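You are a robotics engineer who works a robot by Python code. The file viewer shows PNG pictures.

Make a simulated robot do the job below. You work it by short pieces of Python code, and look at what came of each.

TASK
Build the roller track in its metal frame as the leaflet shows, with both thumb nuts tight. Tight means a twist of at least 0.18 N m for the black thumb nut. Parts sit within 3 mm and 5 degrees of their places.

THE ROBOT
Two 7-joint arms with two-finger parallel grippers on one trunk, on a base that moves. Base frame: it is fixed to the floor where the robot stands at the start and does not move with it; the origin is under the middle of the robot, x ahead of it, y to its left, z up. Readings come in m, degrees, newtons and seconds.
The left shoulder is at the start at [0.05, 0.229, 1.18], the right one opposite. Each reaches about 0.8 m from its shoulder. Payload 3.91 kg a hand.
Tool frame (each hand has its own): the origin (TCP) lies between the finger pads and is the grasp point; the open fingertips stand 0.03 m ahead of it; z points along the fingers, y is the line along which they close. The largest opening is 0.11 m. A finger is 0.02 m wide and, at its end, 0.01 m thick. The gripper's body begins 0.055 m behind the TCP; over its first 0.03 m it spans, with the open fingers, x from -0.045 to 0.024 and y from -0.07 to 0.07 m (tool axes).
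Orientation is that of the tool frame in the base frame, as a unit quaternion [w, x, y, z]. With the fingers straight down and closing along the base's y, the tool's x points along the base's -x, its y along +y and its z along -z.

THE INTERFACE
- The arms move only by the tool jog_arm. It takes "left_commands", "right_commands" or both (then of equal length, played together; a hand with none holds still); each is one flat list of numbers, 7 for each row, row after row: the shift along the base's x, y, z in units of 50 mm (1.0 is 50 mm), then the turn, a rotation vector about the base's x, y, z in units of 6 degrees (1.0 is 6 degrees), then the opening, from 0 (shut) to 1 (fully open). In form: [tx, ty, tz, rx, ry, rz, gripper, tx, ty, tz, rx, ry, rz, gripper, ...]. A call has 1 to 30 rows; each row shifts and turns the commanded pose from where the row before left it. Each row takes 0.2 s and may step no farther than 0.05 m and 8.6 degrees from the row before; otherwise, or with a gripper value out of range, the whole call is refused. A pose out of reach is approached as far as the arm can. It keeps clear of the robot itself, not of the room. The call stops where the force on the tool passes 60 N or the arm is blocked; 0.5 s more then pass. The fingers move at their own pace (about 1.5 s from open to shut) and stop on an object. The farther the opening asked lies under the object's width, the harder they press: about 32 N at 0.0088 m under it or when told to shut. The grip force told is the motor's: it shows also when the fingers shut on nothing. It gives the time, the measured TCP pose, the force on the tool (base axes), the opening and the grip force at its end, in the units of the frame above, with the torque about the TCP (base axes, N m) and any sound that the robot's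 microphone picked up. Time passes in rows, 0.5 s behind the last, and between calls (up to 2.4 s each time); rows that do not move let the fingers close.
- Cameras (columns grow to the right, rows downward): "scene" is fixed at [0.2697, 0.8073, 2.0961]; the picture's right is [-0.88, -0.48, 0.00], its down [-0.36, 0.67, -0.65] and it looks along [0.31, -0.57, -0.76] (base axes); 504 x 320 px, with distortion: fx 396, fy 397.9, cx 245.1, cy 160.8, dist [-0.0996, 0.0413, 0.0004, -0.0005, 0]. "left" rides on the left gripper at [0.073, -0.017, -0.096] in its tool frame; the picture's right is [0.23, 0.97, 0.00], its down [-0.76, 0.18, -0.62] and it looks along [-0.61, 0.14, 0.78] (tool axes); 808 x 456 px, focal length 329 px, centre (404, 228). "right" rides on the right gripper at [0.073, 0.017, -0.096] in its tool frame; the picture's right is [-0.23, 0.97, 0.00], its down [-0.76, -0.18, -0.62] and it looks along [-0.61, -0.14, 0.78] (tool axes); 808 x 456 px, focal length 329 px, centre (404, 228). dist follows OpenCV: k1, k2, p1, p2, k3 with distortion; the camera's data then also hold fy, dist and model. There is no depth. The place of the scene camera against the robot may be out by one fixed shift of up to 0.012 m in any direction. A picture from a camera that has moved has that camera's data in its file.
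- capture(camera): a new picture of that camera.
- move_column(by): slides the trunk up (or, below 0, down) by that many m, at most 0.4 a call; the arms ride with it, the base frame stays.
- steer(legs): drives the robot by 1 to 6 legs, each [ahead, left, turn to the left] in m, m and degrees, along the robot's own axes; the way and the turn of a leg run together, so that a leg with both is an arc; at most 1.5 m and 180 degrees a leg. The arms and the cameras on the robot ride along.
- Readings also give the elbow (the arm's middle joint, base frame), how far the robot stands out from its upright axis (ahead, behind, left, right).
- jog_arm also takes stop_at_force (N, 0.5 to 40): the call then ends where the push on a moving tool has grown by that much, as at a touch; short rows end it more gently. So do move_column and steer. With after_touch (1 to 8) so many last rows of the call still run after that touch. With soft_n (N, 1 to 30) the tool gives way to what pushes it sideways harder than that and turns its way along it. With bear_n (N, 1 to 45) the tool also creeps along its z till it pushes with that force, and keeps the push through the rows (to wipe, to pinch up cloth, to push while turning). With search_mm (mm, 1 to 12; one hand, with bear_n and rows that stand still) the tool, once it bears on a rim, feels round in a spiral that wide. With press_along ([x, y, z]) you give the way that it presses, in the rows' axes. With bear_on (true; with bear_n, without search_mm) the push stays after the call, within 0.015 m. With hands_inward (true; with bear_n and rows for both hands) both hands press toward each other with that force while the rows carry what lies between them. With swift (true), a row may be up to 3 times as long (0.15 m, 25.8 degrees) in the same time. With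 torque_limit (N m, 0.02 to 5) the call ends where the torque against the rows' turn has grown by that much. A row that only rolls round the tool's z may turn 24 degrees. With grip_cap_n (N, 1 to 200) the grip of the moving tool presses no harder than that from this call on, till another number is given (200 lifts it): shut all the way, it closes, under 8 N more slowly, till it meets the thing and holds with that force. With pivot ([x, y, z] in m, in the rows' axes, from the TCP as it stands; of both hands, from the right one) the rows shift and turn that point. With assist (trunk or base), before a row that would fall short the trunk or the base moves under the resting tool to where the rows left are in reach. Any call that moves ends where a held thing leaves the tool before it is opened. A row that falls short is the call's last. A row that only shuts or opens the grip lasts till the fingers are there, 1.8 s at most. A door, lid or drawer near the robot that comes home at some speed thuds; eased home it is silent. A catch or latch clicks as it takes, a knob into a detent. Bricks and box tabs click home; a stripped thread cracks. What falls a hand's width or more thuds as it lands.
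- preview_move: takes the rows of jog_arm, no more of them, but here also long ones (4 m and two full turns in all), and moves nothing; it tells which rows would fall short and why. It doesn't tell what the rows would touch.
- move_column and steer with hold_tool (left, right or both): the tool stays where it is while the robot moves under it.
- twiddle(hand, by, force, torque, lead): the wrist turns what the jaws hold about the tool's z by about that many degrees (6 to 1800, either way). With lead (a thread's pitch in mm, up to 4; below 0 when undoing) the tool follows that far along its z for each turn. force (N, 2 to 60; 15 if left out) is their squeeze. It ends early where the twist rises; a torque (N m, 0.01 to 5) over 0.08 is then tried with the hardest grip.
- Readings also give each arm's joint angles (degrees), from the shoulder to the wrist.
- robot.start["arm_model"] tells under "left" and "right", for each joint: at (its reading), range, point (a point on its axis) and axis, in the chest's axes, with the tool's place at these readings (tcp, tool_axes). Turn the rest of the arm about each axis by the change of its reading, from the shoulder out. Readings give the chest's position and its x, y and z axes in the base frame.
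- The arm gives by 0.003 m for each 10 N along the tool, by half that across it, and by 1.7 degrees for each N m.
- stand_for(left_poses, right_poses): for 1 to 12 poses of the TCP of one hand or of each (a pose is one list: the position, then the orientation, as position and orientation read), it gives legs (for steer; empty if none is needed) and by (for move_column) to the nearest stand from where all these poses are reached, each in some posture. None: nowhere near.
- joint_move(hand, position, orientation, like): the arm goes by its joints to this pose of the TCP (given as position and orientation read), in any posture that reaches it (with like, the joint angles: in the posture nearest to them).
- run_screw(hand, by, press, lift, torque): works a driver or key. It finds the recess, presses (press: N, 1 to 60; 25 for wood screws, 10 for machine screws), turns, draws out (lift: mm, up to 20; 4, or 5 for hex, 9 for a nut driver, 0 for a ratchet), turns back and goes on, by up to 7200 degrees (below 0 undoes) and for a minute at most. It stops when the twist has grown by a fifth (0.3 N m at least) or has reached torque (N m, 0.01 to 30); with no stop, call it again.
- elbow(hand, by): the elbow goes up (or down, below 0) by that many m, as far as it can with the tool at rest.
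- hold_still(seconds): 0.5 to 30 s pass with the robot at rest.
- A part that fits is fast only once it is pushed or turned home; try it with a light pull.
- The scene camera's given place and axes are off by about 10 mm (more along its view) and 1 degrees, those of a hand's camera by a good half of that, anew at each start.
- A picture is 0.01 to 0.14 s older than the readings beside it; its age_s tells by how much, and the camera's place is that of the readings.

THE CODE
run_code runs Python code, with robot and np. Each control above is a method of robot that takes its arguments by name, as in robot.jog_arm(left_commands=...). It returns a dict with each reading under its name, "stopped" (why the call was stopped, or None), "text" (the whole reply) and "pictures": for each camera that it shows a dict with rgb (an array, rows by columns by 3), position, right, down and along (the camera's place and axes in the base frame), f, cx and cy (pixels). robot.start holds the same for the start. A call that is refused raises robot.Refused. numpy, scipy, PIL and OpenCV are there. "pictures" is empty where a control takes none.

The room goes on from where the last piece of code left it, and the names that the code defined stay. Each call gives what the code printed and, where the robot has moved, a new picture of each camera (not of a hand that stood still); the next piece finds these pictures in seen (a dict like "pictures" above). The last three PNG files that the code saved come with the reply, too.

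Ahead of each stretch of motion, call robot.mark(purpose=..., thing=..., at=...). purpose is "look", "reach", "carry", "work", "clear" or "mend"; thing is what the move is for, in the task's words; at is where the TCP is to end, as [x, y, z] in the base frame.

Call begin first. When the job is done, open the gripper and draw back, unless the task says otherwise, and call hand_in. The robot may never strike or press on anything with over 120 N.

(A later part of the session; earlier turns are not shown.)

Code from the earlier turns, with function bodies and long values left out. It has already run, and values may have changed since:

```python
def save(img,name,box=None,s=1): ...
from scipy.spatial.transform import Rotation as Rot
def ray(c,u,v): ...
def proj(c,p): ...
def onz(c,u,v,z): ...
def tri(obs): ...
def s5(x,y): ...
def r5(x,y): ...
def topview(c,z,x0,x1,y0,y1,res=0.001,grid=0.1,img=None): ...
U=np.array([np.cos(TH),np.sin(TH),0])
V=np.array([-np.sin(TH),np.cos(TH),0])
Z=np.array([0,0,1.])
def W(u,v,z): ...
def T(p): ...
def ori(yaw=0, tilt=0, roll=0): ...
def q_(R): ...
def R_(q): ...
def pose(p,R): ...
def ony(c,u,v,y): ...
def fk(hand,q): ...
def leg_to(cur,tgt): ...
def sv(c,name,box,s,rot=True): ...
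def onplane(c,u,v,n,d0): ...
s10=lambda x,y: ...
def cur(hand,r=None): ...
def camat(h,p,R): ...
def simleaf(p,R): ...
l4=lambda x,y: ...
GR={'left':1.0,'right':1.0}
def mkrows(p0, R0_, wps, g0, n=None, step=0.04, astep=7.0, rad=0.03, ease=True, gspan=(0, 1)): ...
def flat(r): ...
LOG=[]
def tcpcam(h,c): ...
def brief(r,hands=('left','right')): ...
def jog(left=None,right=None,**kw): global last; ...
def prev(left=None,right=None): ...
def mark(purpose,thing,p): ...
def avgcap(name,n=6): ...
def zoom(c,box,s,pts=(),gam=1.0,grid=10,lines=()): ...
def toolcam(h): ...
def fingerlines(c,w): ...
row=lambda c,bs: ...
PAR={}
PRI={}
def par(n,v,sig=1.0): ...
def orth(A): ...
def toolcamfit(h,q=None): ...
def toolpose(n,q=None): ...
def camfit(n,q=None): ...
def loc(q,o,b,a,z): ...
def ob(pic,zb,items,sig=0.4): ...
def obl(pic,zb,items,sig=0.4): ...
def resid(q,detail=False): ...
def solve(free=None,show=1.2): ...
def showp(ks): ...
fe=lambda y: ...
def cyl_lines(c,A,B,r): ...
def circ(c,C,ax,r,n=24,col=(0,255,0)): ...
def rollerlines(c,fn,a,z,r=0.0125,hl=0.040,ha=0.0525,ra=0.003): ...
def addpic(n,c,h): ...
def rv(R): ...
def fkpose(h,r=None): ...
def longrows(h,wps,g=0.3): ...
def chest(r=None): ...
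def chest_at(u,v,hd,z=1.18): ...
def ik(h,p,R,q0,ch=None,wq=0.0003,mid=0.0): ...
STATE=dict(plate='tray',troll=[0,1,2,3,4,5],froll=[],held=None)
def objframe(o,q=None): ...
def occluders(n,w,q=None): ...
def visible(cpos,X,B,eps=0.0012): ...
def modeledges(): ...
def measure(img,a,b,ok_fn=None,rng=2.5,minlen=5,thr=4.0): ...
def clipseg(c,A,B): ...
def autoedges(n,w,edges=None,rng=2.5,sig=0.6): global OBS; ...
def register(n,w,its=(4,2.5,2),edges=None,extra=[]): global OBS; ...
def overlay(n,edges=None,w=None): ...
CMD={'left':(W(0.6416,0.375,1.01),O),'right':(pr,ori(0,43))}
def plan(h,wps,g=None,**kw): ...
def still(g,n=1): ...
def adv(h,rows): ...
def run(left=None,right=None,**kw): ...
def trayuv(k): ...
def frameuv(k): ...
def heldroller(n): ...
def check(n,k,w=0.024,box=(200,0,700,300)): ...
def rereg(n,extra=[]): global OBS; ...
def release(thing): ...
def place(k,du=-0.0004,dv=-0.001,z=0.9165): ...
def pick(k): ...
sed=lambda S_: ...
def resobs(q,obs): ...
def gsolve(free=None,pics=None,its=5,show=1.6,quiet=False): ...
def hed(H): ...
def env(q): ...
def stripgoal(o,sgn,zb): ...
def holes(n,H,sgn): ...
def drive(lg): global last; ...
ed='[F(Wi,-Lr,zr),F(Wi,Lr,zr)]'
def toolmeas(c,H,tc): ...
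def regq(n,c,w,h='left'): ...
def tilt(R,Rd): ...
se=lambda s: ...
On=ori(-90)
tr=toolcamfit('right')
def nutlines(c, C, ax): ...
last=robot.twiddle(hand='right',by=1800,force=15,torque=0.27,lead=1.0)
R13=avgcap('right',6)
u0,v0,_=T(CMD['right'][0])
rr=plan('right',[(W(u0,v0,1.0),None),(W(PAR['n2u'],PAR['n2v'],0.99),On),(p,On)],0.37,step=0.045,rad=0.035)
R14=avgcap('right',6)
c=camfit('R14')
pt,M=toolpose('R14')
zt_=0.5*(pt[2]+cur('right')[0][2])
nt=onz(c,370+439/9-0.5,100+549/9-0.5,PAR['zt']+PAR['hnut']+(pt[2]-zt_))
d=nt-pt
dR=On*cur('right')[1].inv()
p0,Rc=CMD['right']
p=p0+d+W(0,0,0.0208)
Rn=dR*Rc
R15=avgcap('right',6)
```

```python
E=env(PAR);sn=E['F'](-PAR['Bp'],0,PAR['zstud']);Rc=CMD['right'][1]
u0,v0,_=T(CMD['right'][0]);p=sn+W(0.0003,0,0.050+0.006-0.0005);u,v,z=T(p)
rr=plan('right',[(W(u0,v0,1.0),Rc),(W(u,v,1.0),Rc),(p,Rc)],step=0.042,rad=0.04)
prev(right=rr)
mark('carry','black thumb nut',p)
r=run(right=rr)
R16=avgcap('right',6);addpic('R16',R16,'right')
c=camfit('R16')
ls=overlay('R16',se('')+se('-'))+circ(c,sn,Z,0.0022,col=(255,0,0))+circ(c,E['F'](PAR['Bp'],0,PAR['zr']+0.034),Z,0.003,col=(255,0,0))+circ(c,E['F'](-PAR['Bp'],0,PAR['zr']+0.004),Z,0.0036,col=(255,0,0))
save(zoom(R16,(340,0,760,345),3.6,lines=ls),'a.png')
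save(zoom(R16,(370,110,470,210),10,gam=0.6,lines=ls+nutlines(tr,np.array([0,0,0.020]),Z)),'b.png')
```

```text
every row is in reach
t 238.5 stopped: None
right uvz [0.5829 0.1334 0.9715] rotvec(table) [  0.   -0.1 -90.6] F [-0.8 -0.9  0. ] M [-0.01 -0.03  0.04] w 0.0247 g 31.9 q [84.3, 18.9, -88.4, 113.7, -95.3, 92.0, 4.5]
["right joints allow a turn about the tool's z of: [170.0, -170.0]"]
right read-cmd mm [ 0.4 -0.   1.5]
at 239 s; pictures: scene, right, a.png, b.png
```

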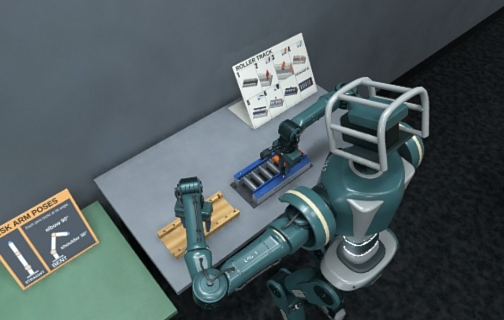

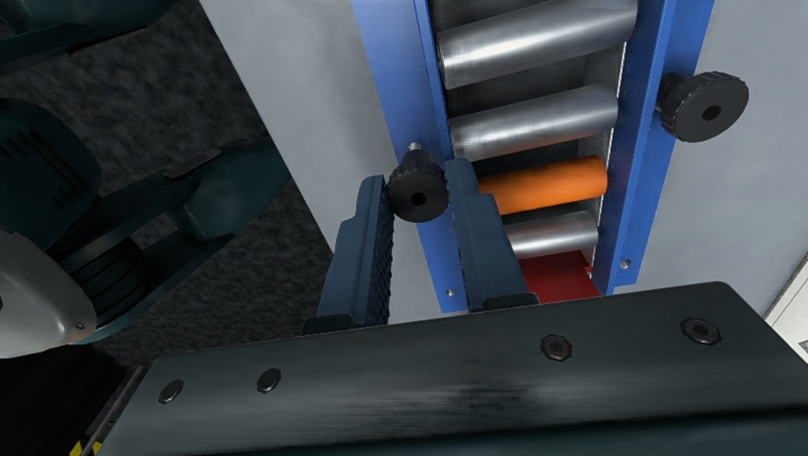

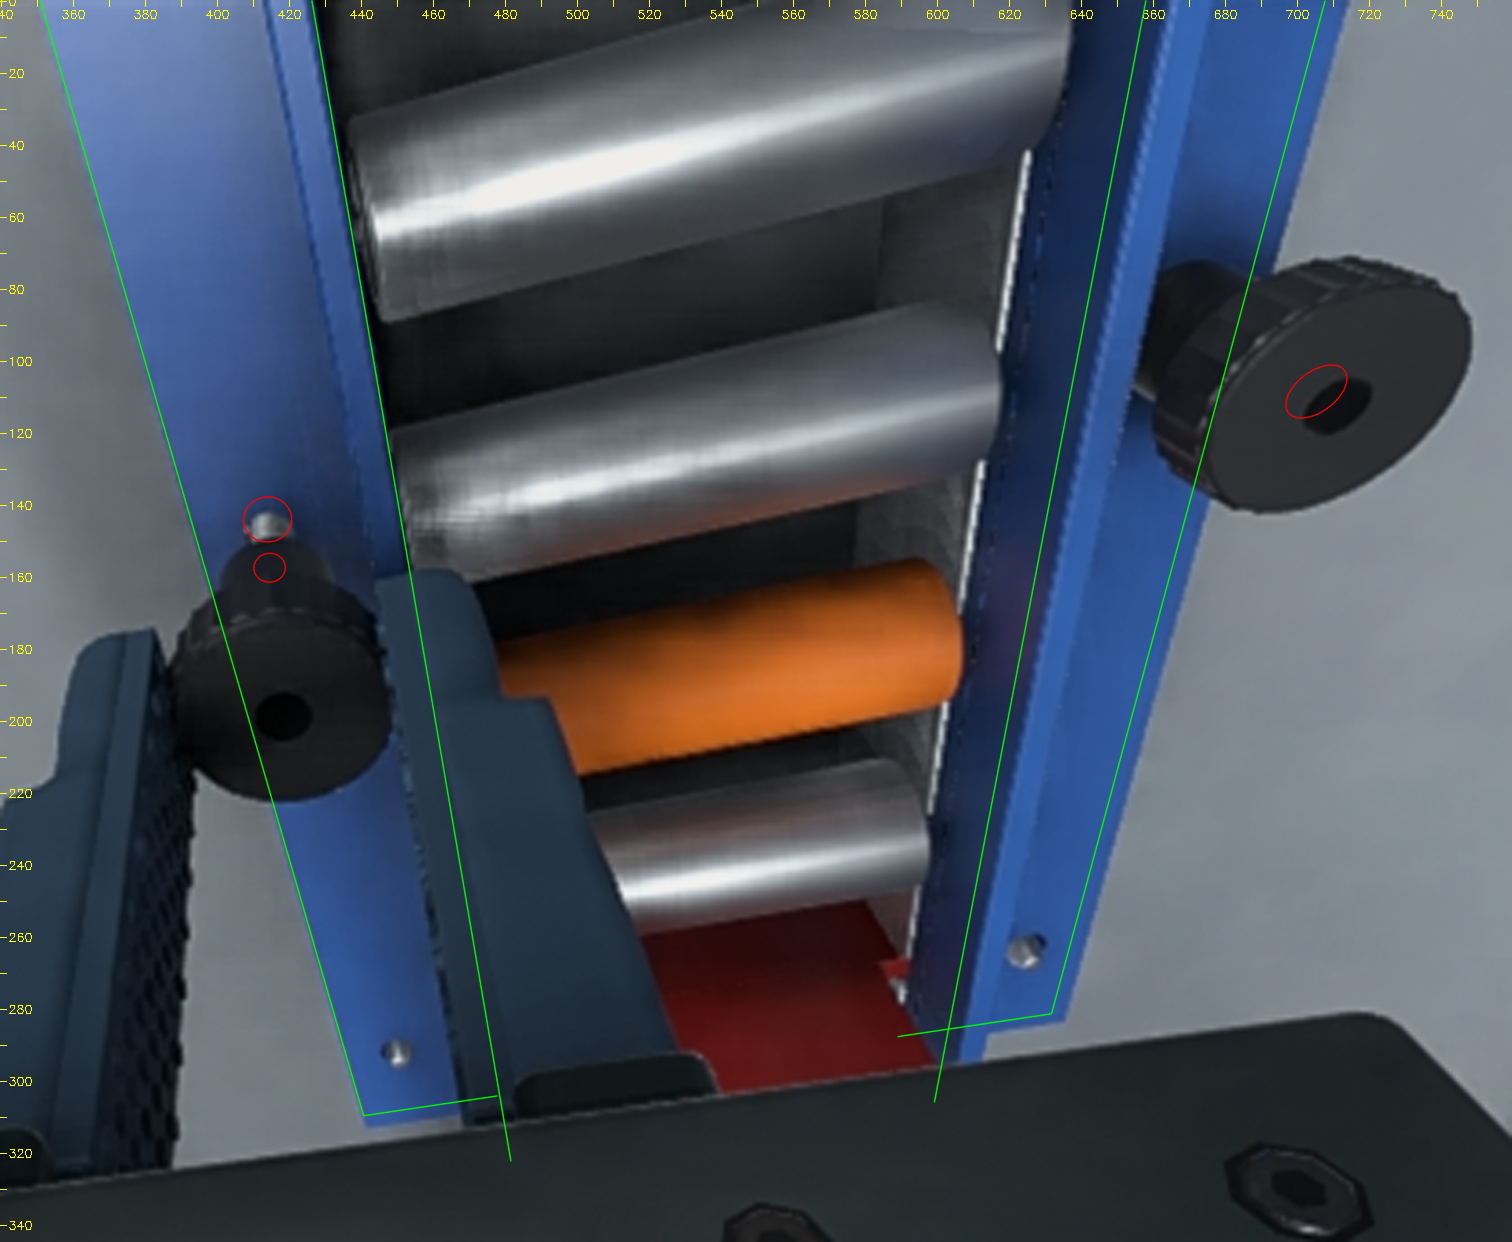

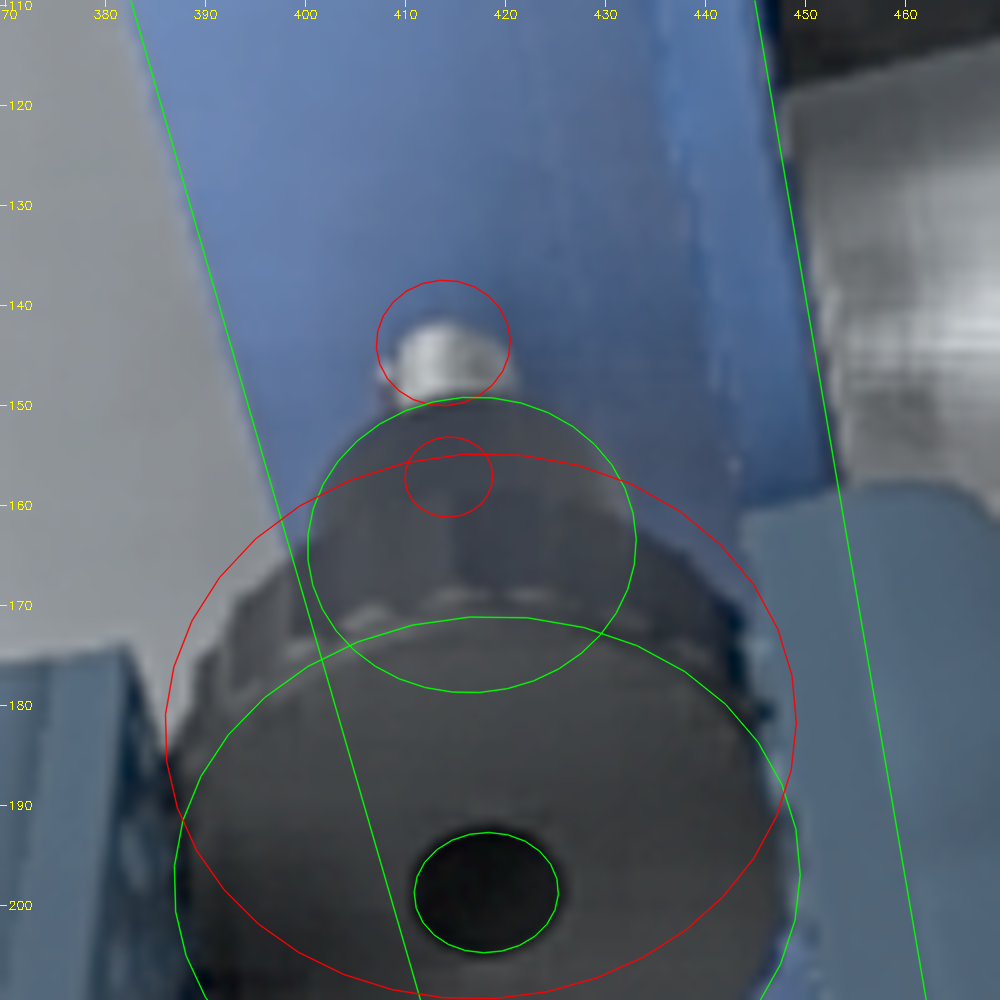

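```python
ob('R16',(370,110,10),[((451,373),'F(-Bp,0,zr+0.004)')],0.4)
ob('R16',(340,0,3.6),[((398,1061),'F(-Bp,-Lpin,zpin)'),((1028,961),'F(Bp,-Lpin,zpin)')],0.5)
par('nz',0.034,0.01)
ob('R16',(340,0,3.6),[((1336,406),'F(Bp,0,zr+nz)')],0.5)
obl('R16',(340,0,3.6),[((1026,152),ed),((998,348),ed),((980,462),ed),((930,812),ed)],0.6)
for k in 'xyz': PRI['R16_t'+k]=(0,0.001)
gsolve(['nz']+['R16_'+a+k for a in 'tr' for k in 'xyz'],pics=('R16',),show=0.7);showp('nz')
pt,M=toolpose('R16');nb=pt+M@np.array([0,0,0.050]);err=T(nb-sn);print('tool',T(pt),tilt(Rot.from_matrix(M),On),'nut foot - stud top',(err*1000).round(2))
```

```text
rms px 0.321
nz=35.84(0.34)
tool [0.5826 0.1334 0.9694] [-0.16 -0.26 -0.48] nut foot - stud top [ 0.64 -0.11  4.9 ]
at 239 s; pictures: none, as the robot has not moved
```

```python
p0,Rc=CMD['right'];p1=p0+W(-0.0006,0.0001,-0.002);Rn=Rot.from_rotvec(0.1*U+0.2*V,degrees=True)*Rc;p2=p1+W(0,0,-0.016)
mark('carry','black thumb nut',p2)
rows=np.vstack([mkrows(p0,Rc,[(p1,Rn)],(0.13,0.13),n=1),mkrows(p1,Rn,[(p2,Rn)],(0.13,0.13),n=9,ease=False)])
r=run(right=rows,stop_at_force=4)
R17=avgcap('right',6);addpic('R17',R17,'right')
save(zoom(R17,(370,110,470,230),9,gam=0.6,lines=nutlines(tr,np.array([0,0,0.020]),Z)),'b.png')
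```

```text
t 241.1 stopped: stopped in row 10 (right hand): the force on the tool changed by as much as was asked; the commanded pose now lies on the row's line, as far along as the tool got
right uvz [0.5805 0.1334 0.9558] rotvec(table) [  0.   -0.1 -90.6] F [0.1 0.1 0.3] M [-0.02 -0.02 -0.01] w 0.0246 g 31.7 q [82.8, 18.9, -89.9, 113.5, -97.3, 90.8, 4.4]
["right joints allow a turn about the tool's z of: [170.0, -170.0]", "stopped in row 10 (right hand): the force on the tool changed by as much as was asked; the commanded pose now lies on the row's line, as far along as the tool got"]
CMD on line [0.582  0.1335 0.9558]
at 241 s; pictures: scene, right, b.png
```

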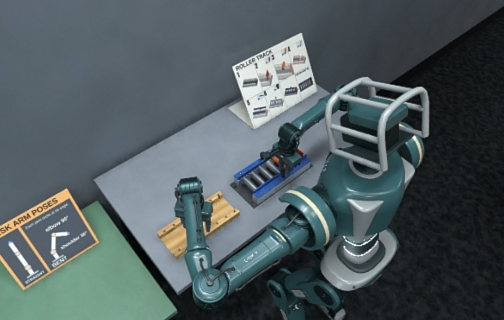

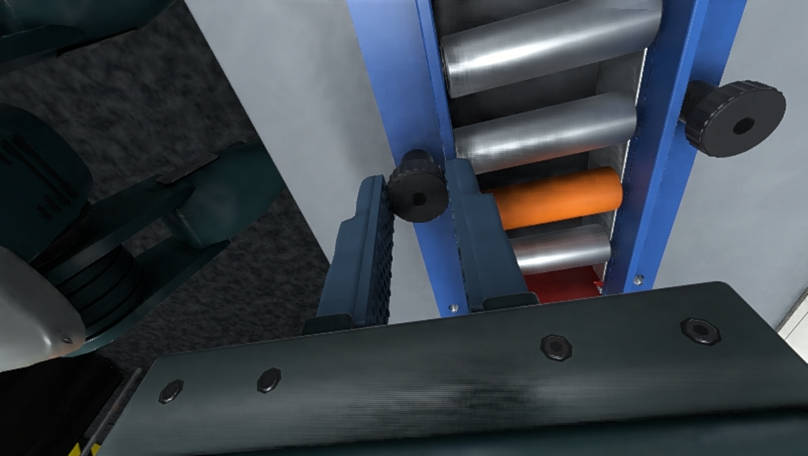

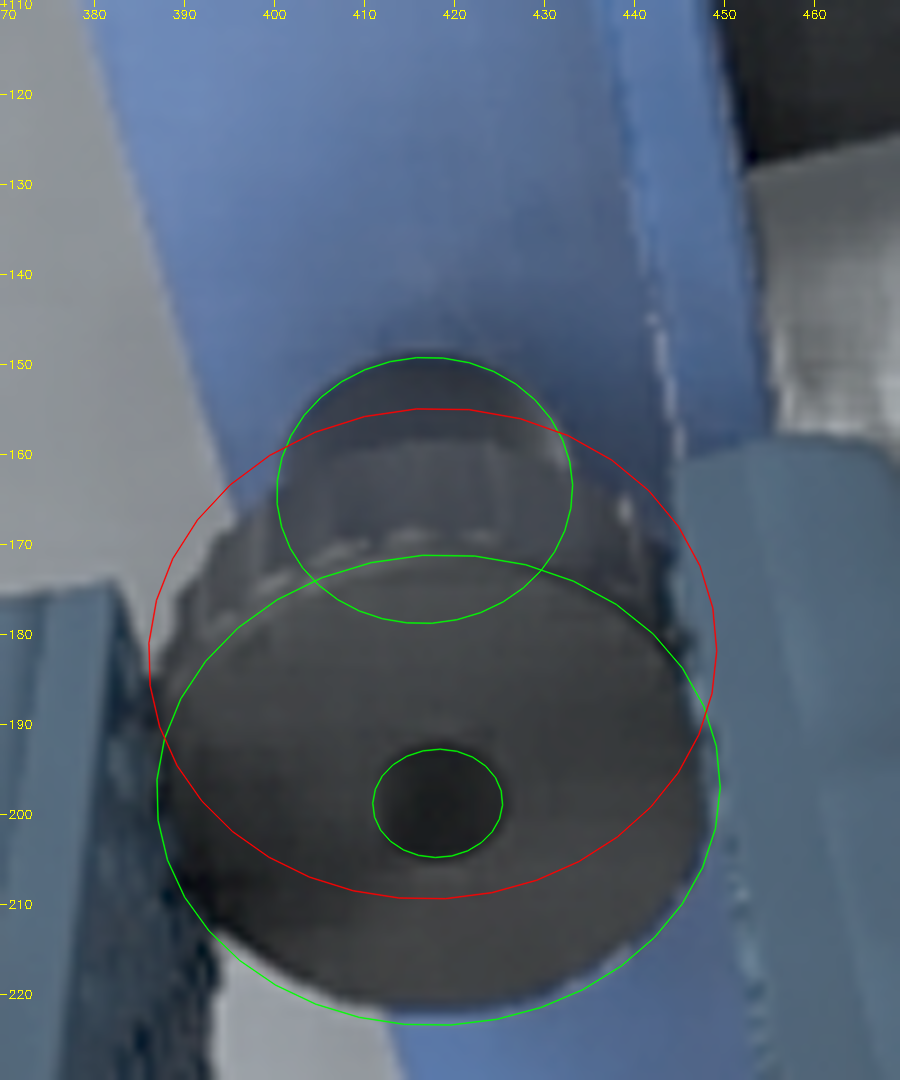

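```python
mark('work','black thumb nut',W(0.582,0.1335,0.951))
last=robot.twiddle(hand='right',by=1800,force=15,torque=0.27,lead=1.0);LOG.append(last);brief(last,['right'])
R18=avgcap('right',6);addpic('R18',R18,'right')
save(zoom(R18,(370,110,470,230),9,gam=0.6,lines=nutlines(tr,np.array([0,0,0.020]),Z)),'b.png')
```

```text
t 299.4 stopped: None
right uvz [0.5824 0.1325 0.9518] rotvec(table) [  0.8  -0.4 119.4] F [ 0.8 -1.   0.5] M [-0.04  0.04 -0.03] w 0.0387 g 0.1 q [70.3, 18.3, -78.2, 113.6, -105.1, 101.5, 151.8]
['fingers rolled: 1050.0', 'strokes: 7']
at 299 s; pictures: scene, right, b.png
```

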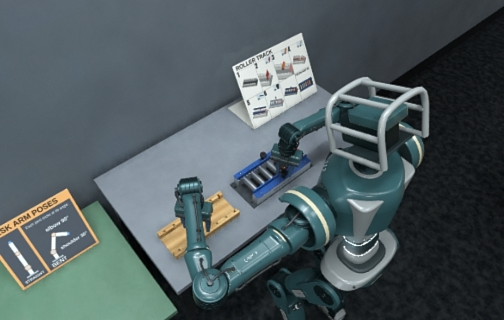

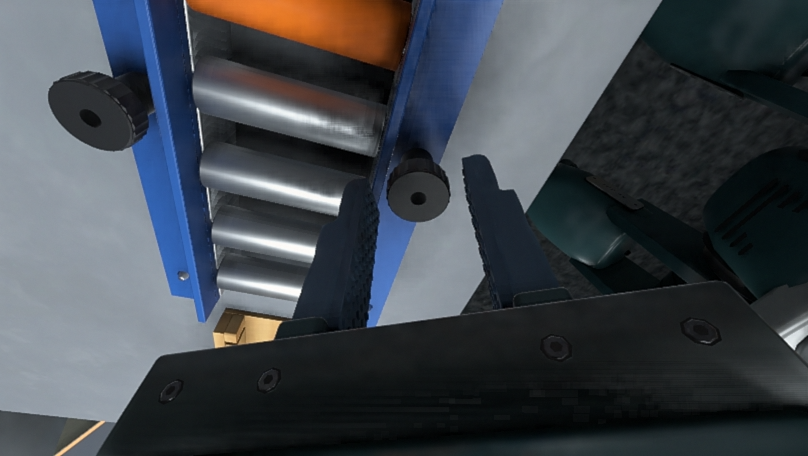

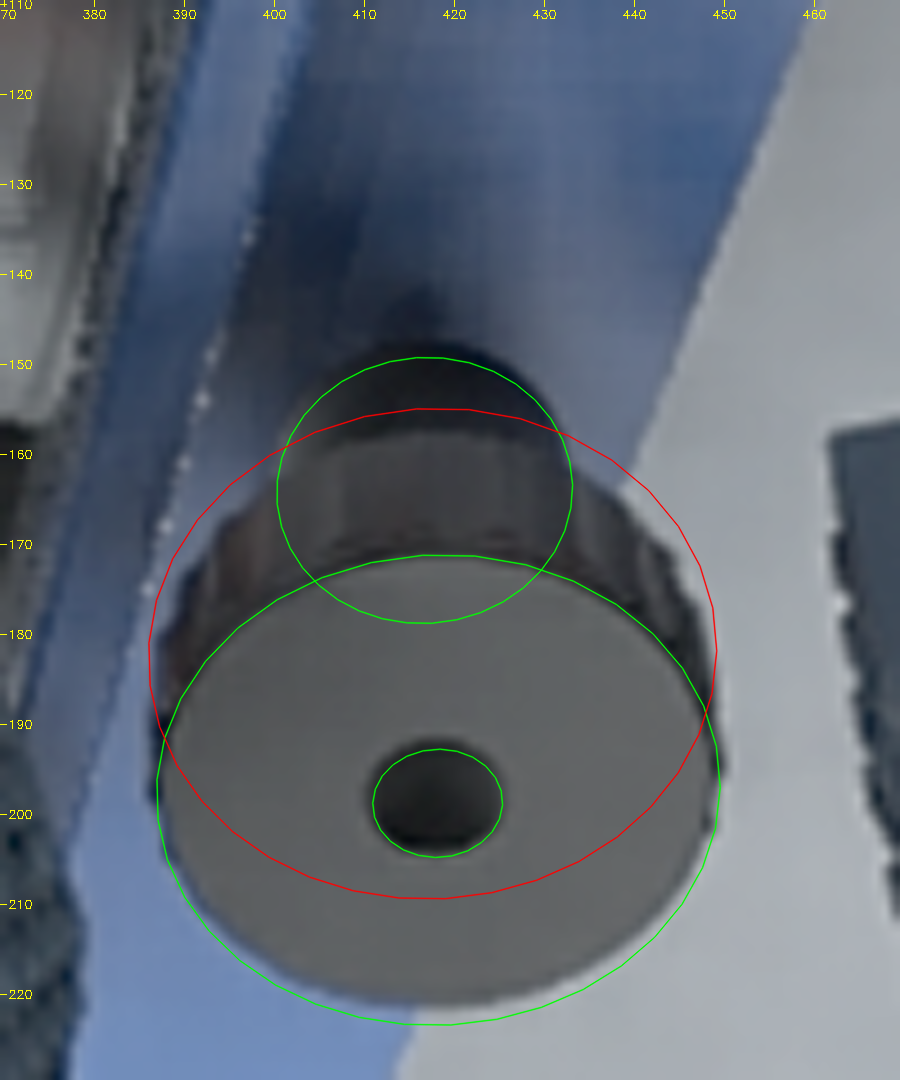

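```python
mark('work','black thumb nut',W(0.582,0.1335,0.950))
last=robot.twiddle(hand='right',by=900,force=15,torque=0.27,lead=1.0);LOG.append(last);brief(last,['right'])
R19=avgcap('right',6);addpic('R19',R19,'right')
save(zoom(R19,(370,110,470,230),9,gam=0.6,lines=nutlines(tr,np.array([0,0,0.020]),Z)),'b.png')
```

```text
t 342.2 stopped: the twist at the wrist rose to the torque asked for
right uvz [0.5816 0.1325 0.9516] rotvec(table) [   0.1    0.7 -117.2] F [-0.5  0.9  0. ] M [-0.01 -0.    0.  ] w 0.0387 g 0.0 q [77.0, 19.4, -85.0, 113.6, -100.8, 94.8, 29.7]
['fingers rolled: 415.0', 'strokes: 5', 'stopped: the twist at the wrist rose to the torque asked for']
at 342 s; pictures: scene, right, b.png
```

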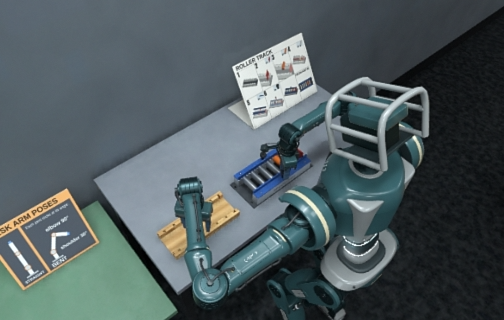

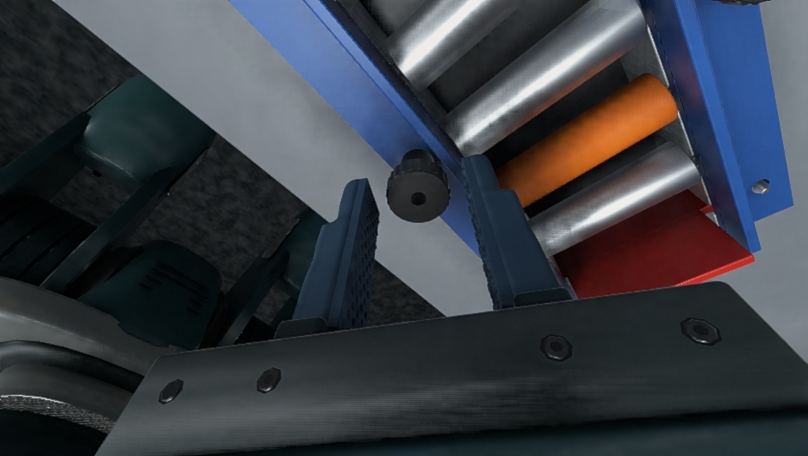

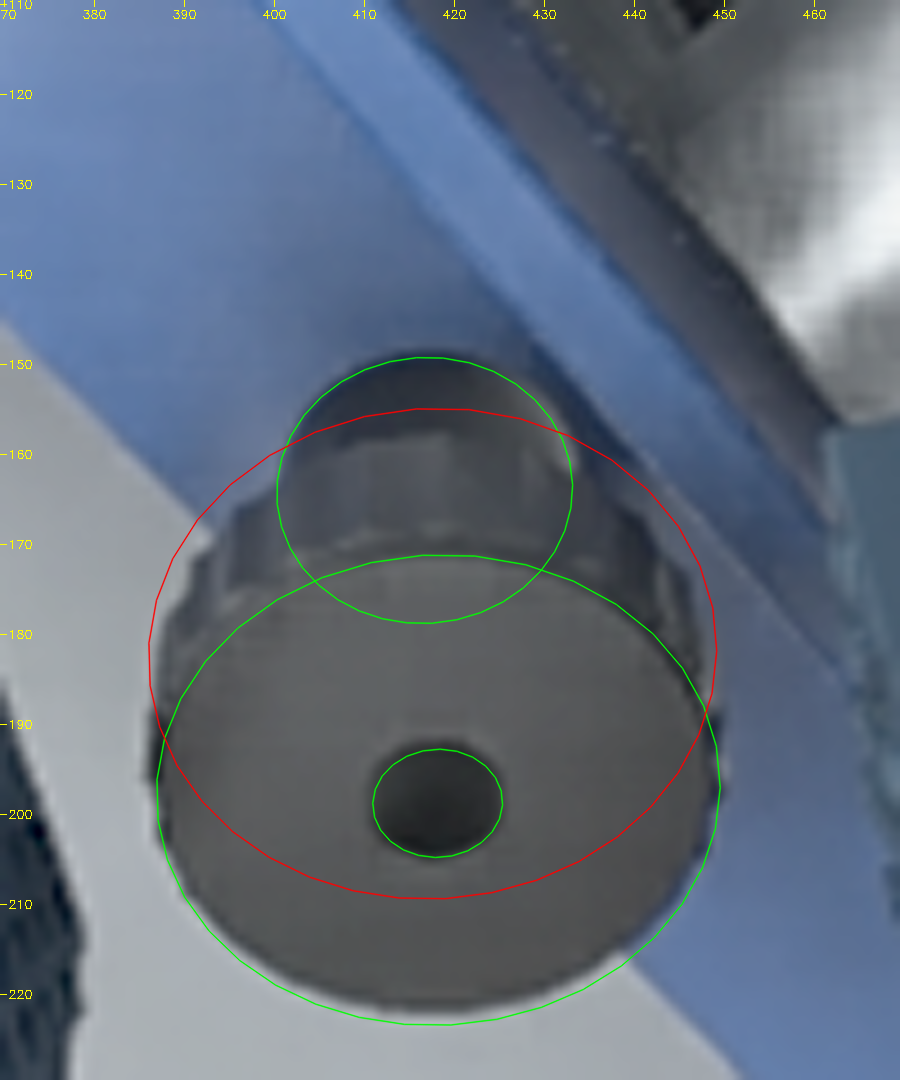

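```python
CMD['right']=cur('right');GR['right']=0.35
u0,v0,_=T(CMD['right'][0]);p=W(0.555,0.02,1.11)
rr=plan('right',[(W(u0,v0,1.01),None),(p,ori(0))],1.0,astep=7.3,gspan=(0.15,0.9))
print(len(rr),np.linalg.norm(rr[:,3:6],axis=1).max()*6);prev(right=rr)
mark('clear','black thumb nut',p)
r=run(right=rr)
R20=avgcap('right',6);addpic('R20',R20,'right');S4=avgcap('scene',8)
sv(R20,'a.png',(340,0,808,240),3.4)
save(zoom(S4,(140,20,380,270),5,grid=0),'b.png')
```

```text
20 6.928054480014575
every row is in reach
t 346.6 stopped: None
right uvz [0.554  0.0193 1.1089] rotvec(table) [0.1 0.  0. ] F [-0.1  1.6 -1. ] M [ 0.   -0.03  0.01] w 0.1099 g 0.1 q [98.5, 40.6, -74.3, 126.8, -71.7, 102.5, -91.5]
["right joints allow a turn about the tool's z of: [300.0, -80.0]"]
right read-cmd mm [-1.  -0.7 -1.1]
at 347 s; pictures: scene, right, a.png, b.png
```

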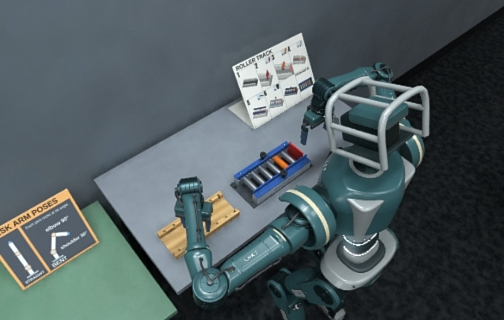

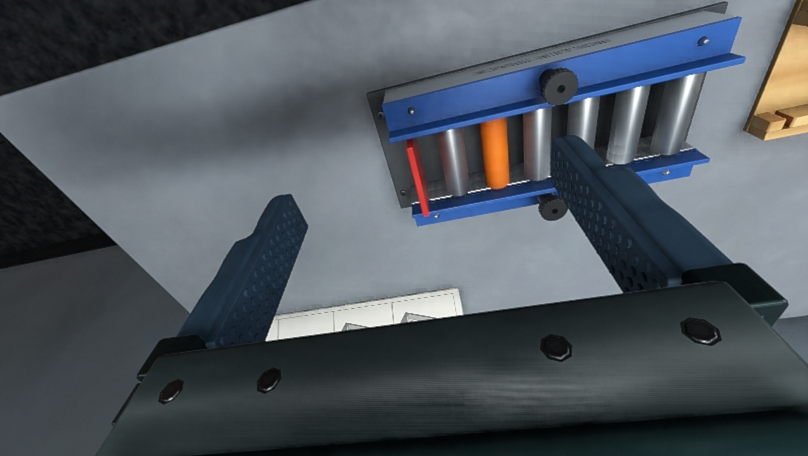

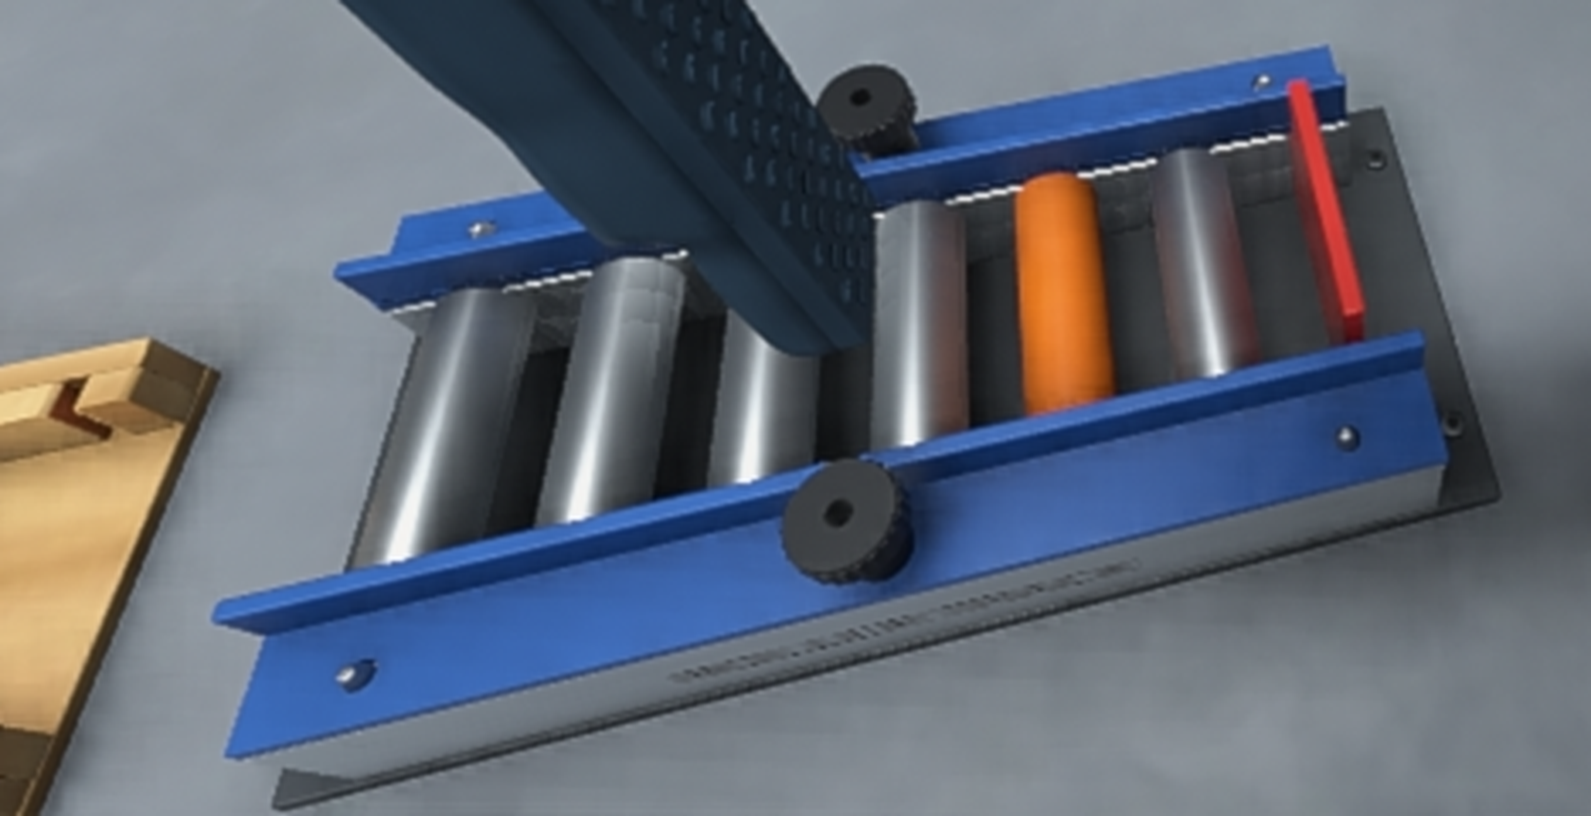

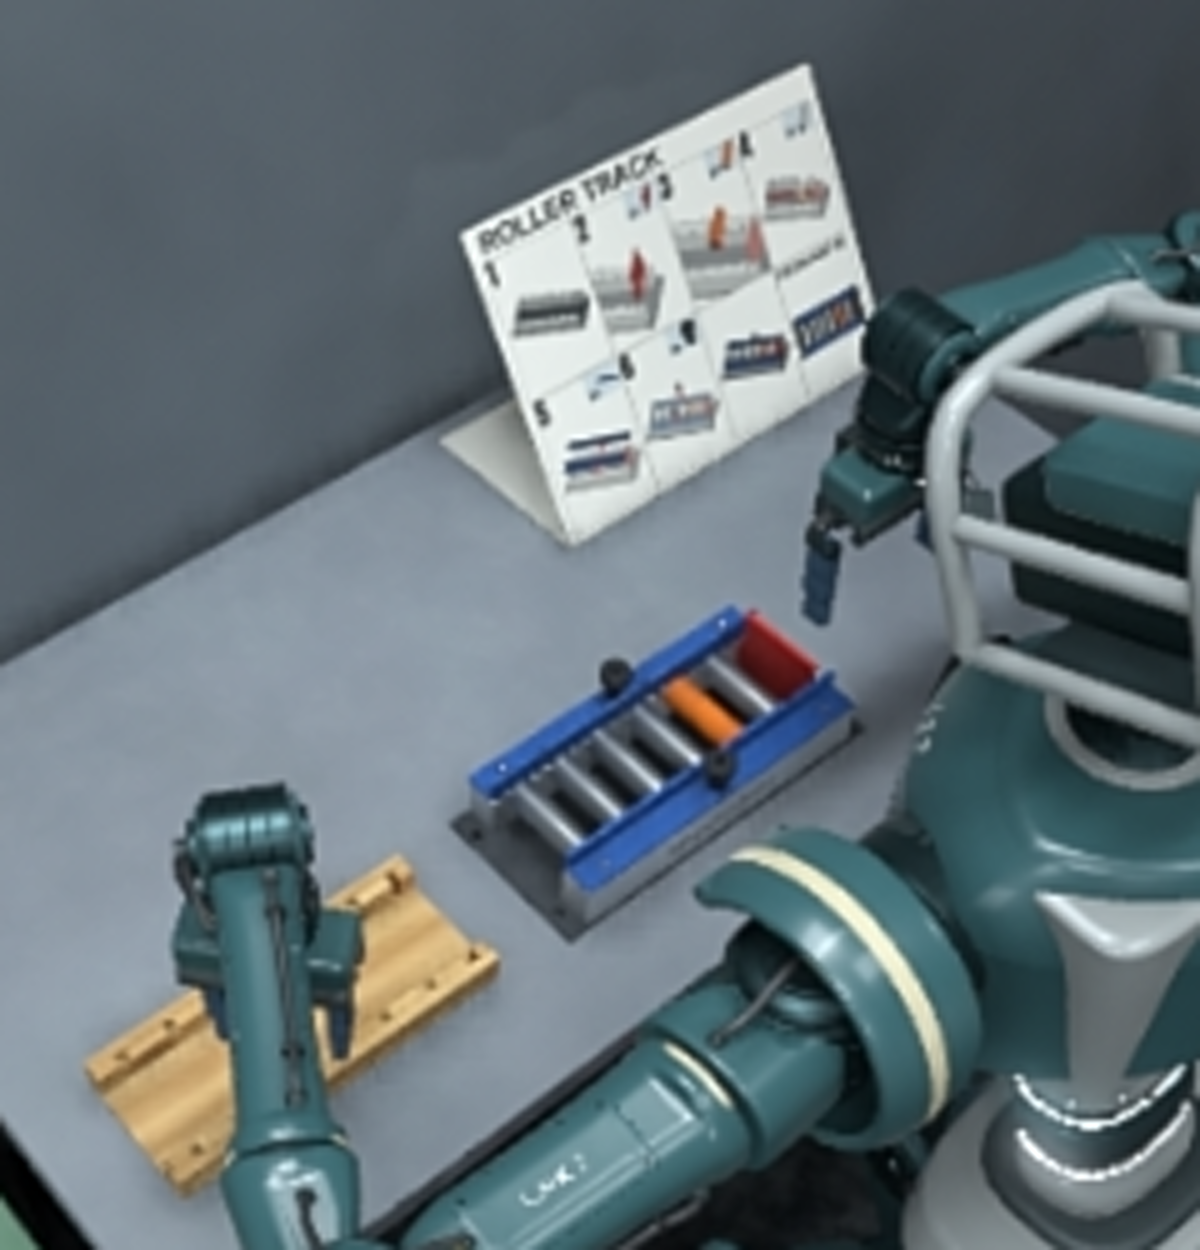

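```python
STATE['held']=None
zz=lambda X,Y:((808-X/3.4-340)*1.0,(240-Y/3.4)*1.0)
ob('R20',(340,0,1),[(zz(1347,438),'F(-Bp,-Lpin,zpin)'),(zz(346,676),'F(-Bp,Lpin,zpin)'),(zz(1263,80),'F(Bp,-Lpin,zpin)'),(zz(476,229),'F(Bp,Lpin,zpin)'),(zz(1376,156),'F(Bsc,-Lsc,zsc)'),(zz(1453,423),'F(-Bsc,-Lsc,zsc)'),(zz(1384,108),'F(Wp,-Lp,zp)'),(zz(1501,493),'F(-Wp,-Lp,zp)')],0.6)
par('nz2',0.035,0.01);par('nz3',0.035,0.01)
ob('R20',(340,0,1),[(zz(839,513),'F(-Bp,0,zr+nz2)'),(zz(860,97),'F(Bp,0,zr+nz3)')],0.5)
gsolve(['nz2','nz3']+['R20_'+a+k for a in 'tr' for k in 'xyz'],pics=('R20',),show=1.2);showp('nz2 nz3')
E=env(PAR);c=camfit('R20');ls=[]
for k in range(6): ls+=cyl_lines(c,E['F'](-0.04,PAR['a0']+k*PAR['pn'],0.8906),E['F'](0.04,PAR['a0']+k*PAR['pn'],0.8906),0.0125)
ls+=overlay('R20',['[F(-Lpt,asl-ph,zpt),F(Lpt,asl-ph,zpt)]','[F(-Lpt,asl+ph,zpt),F(Lpt,asl+ph,zpt)]','[F(-Bp-be,-Ls,zr+0.005),F(-Bp-be,Ls,zr+0.005)]','[F(Bp+be,-Ls,zr+0.005),F(Bp+be,Ls,zr+0.005)]'])
save(zoom(R20,(360,0,760,235),4,lines=ls),'a.png')
print([l for x in LOG for l in x['text'].split('\n') if 'sound' in l.lower() or 'heard' in l.lower()])
```

```text
rms px 0.569
   R20 F(-Bp,-Lpin,zpin) [0.8 1.2]
   R20 F(Bsc,-Lsc,zsc) [ 0.1 -1.3]
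nz2=35.71(0.99), nz3=37.03(0.83)
[]
at 347 s; pictures: a.png
```

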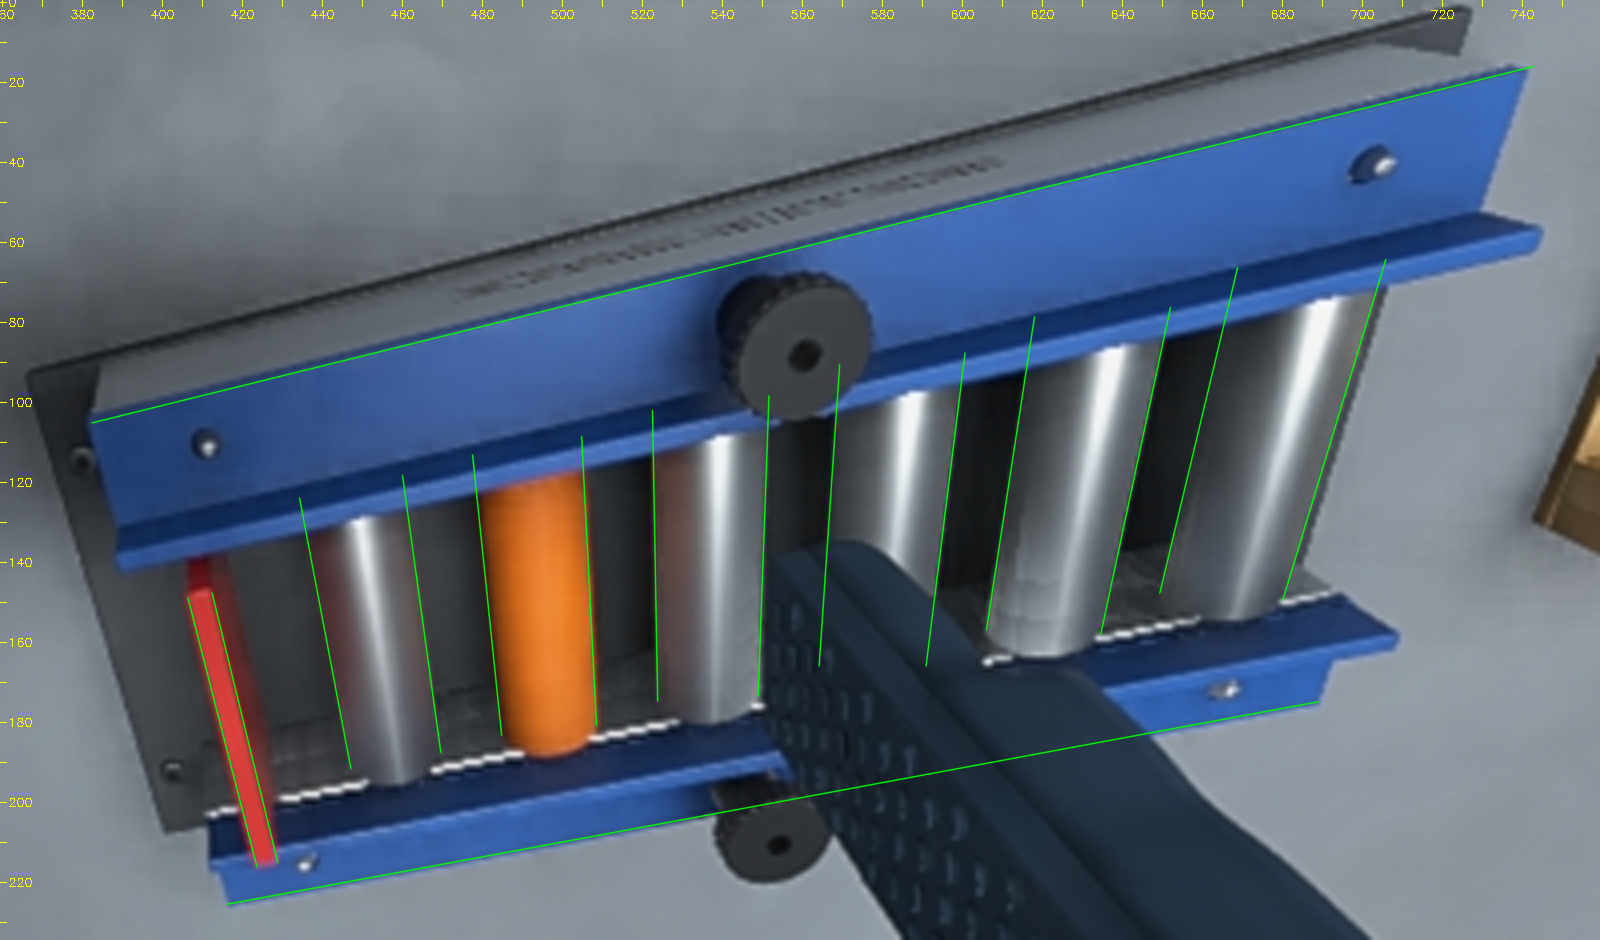

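Request:
hand_in()

```text
Handed in.
```

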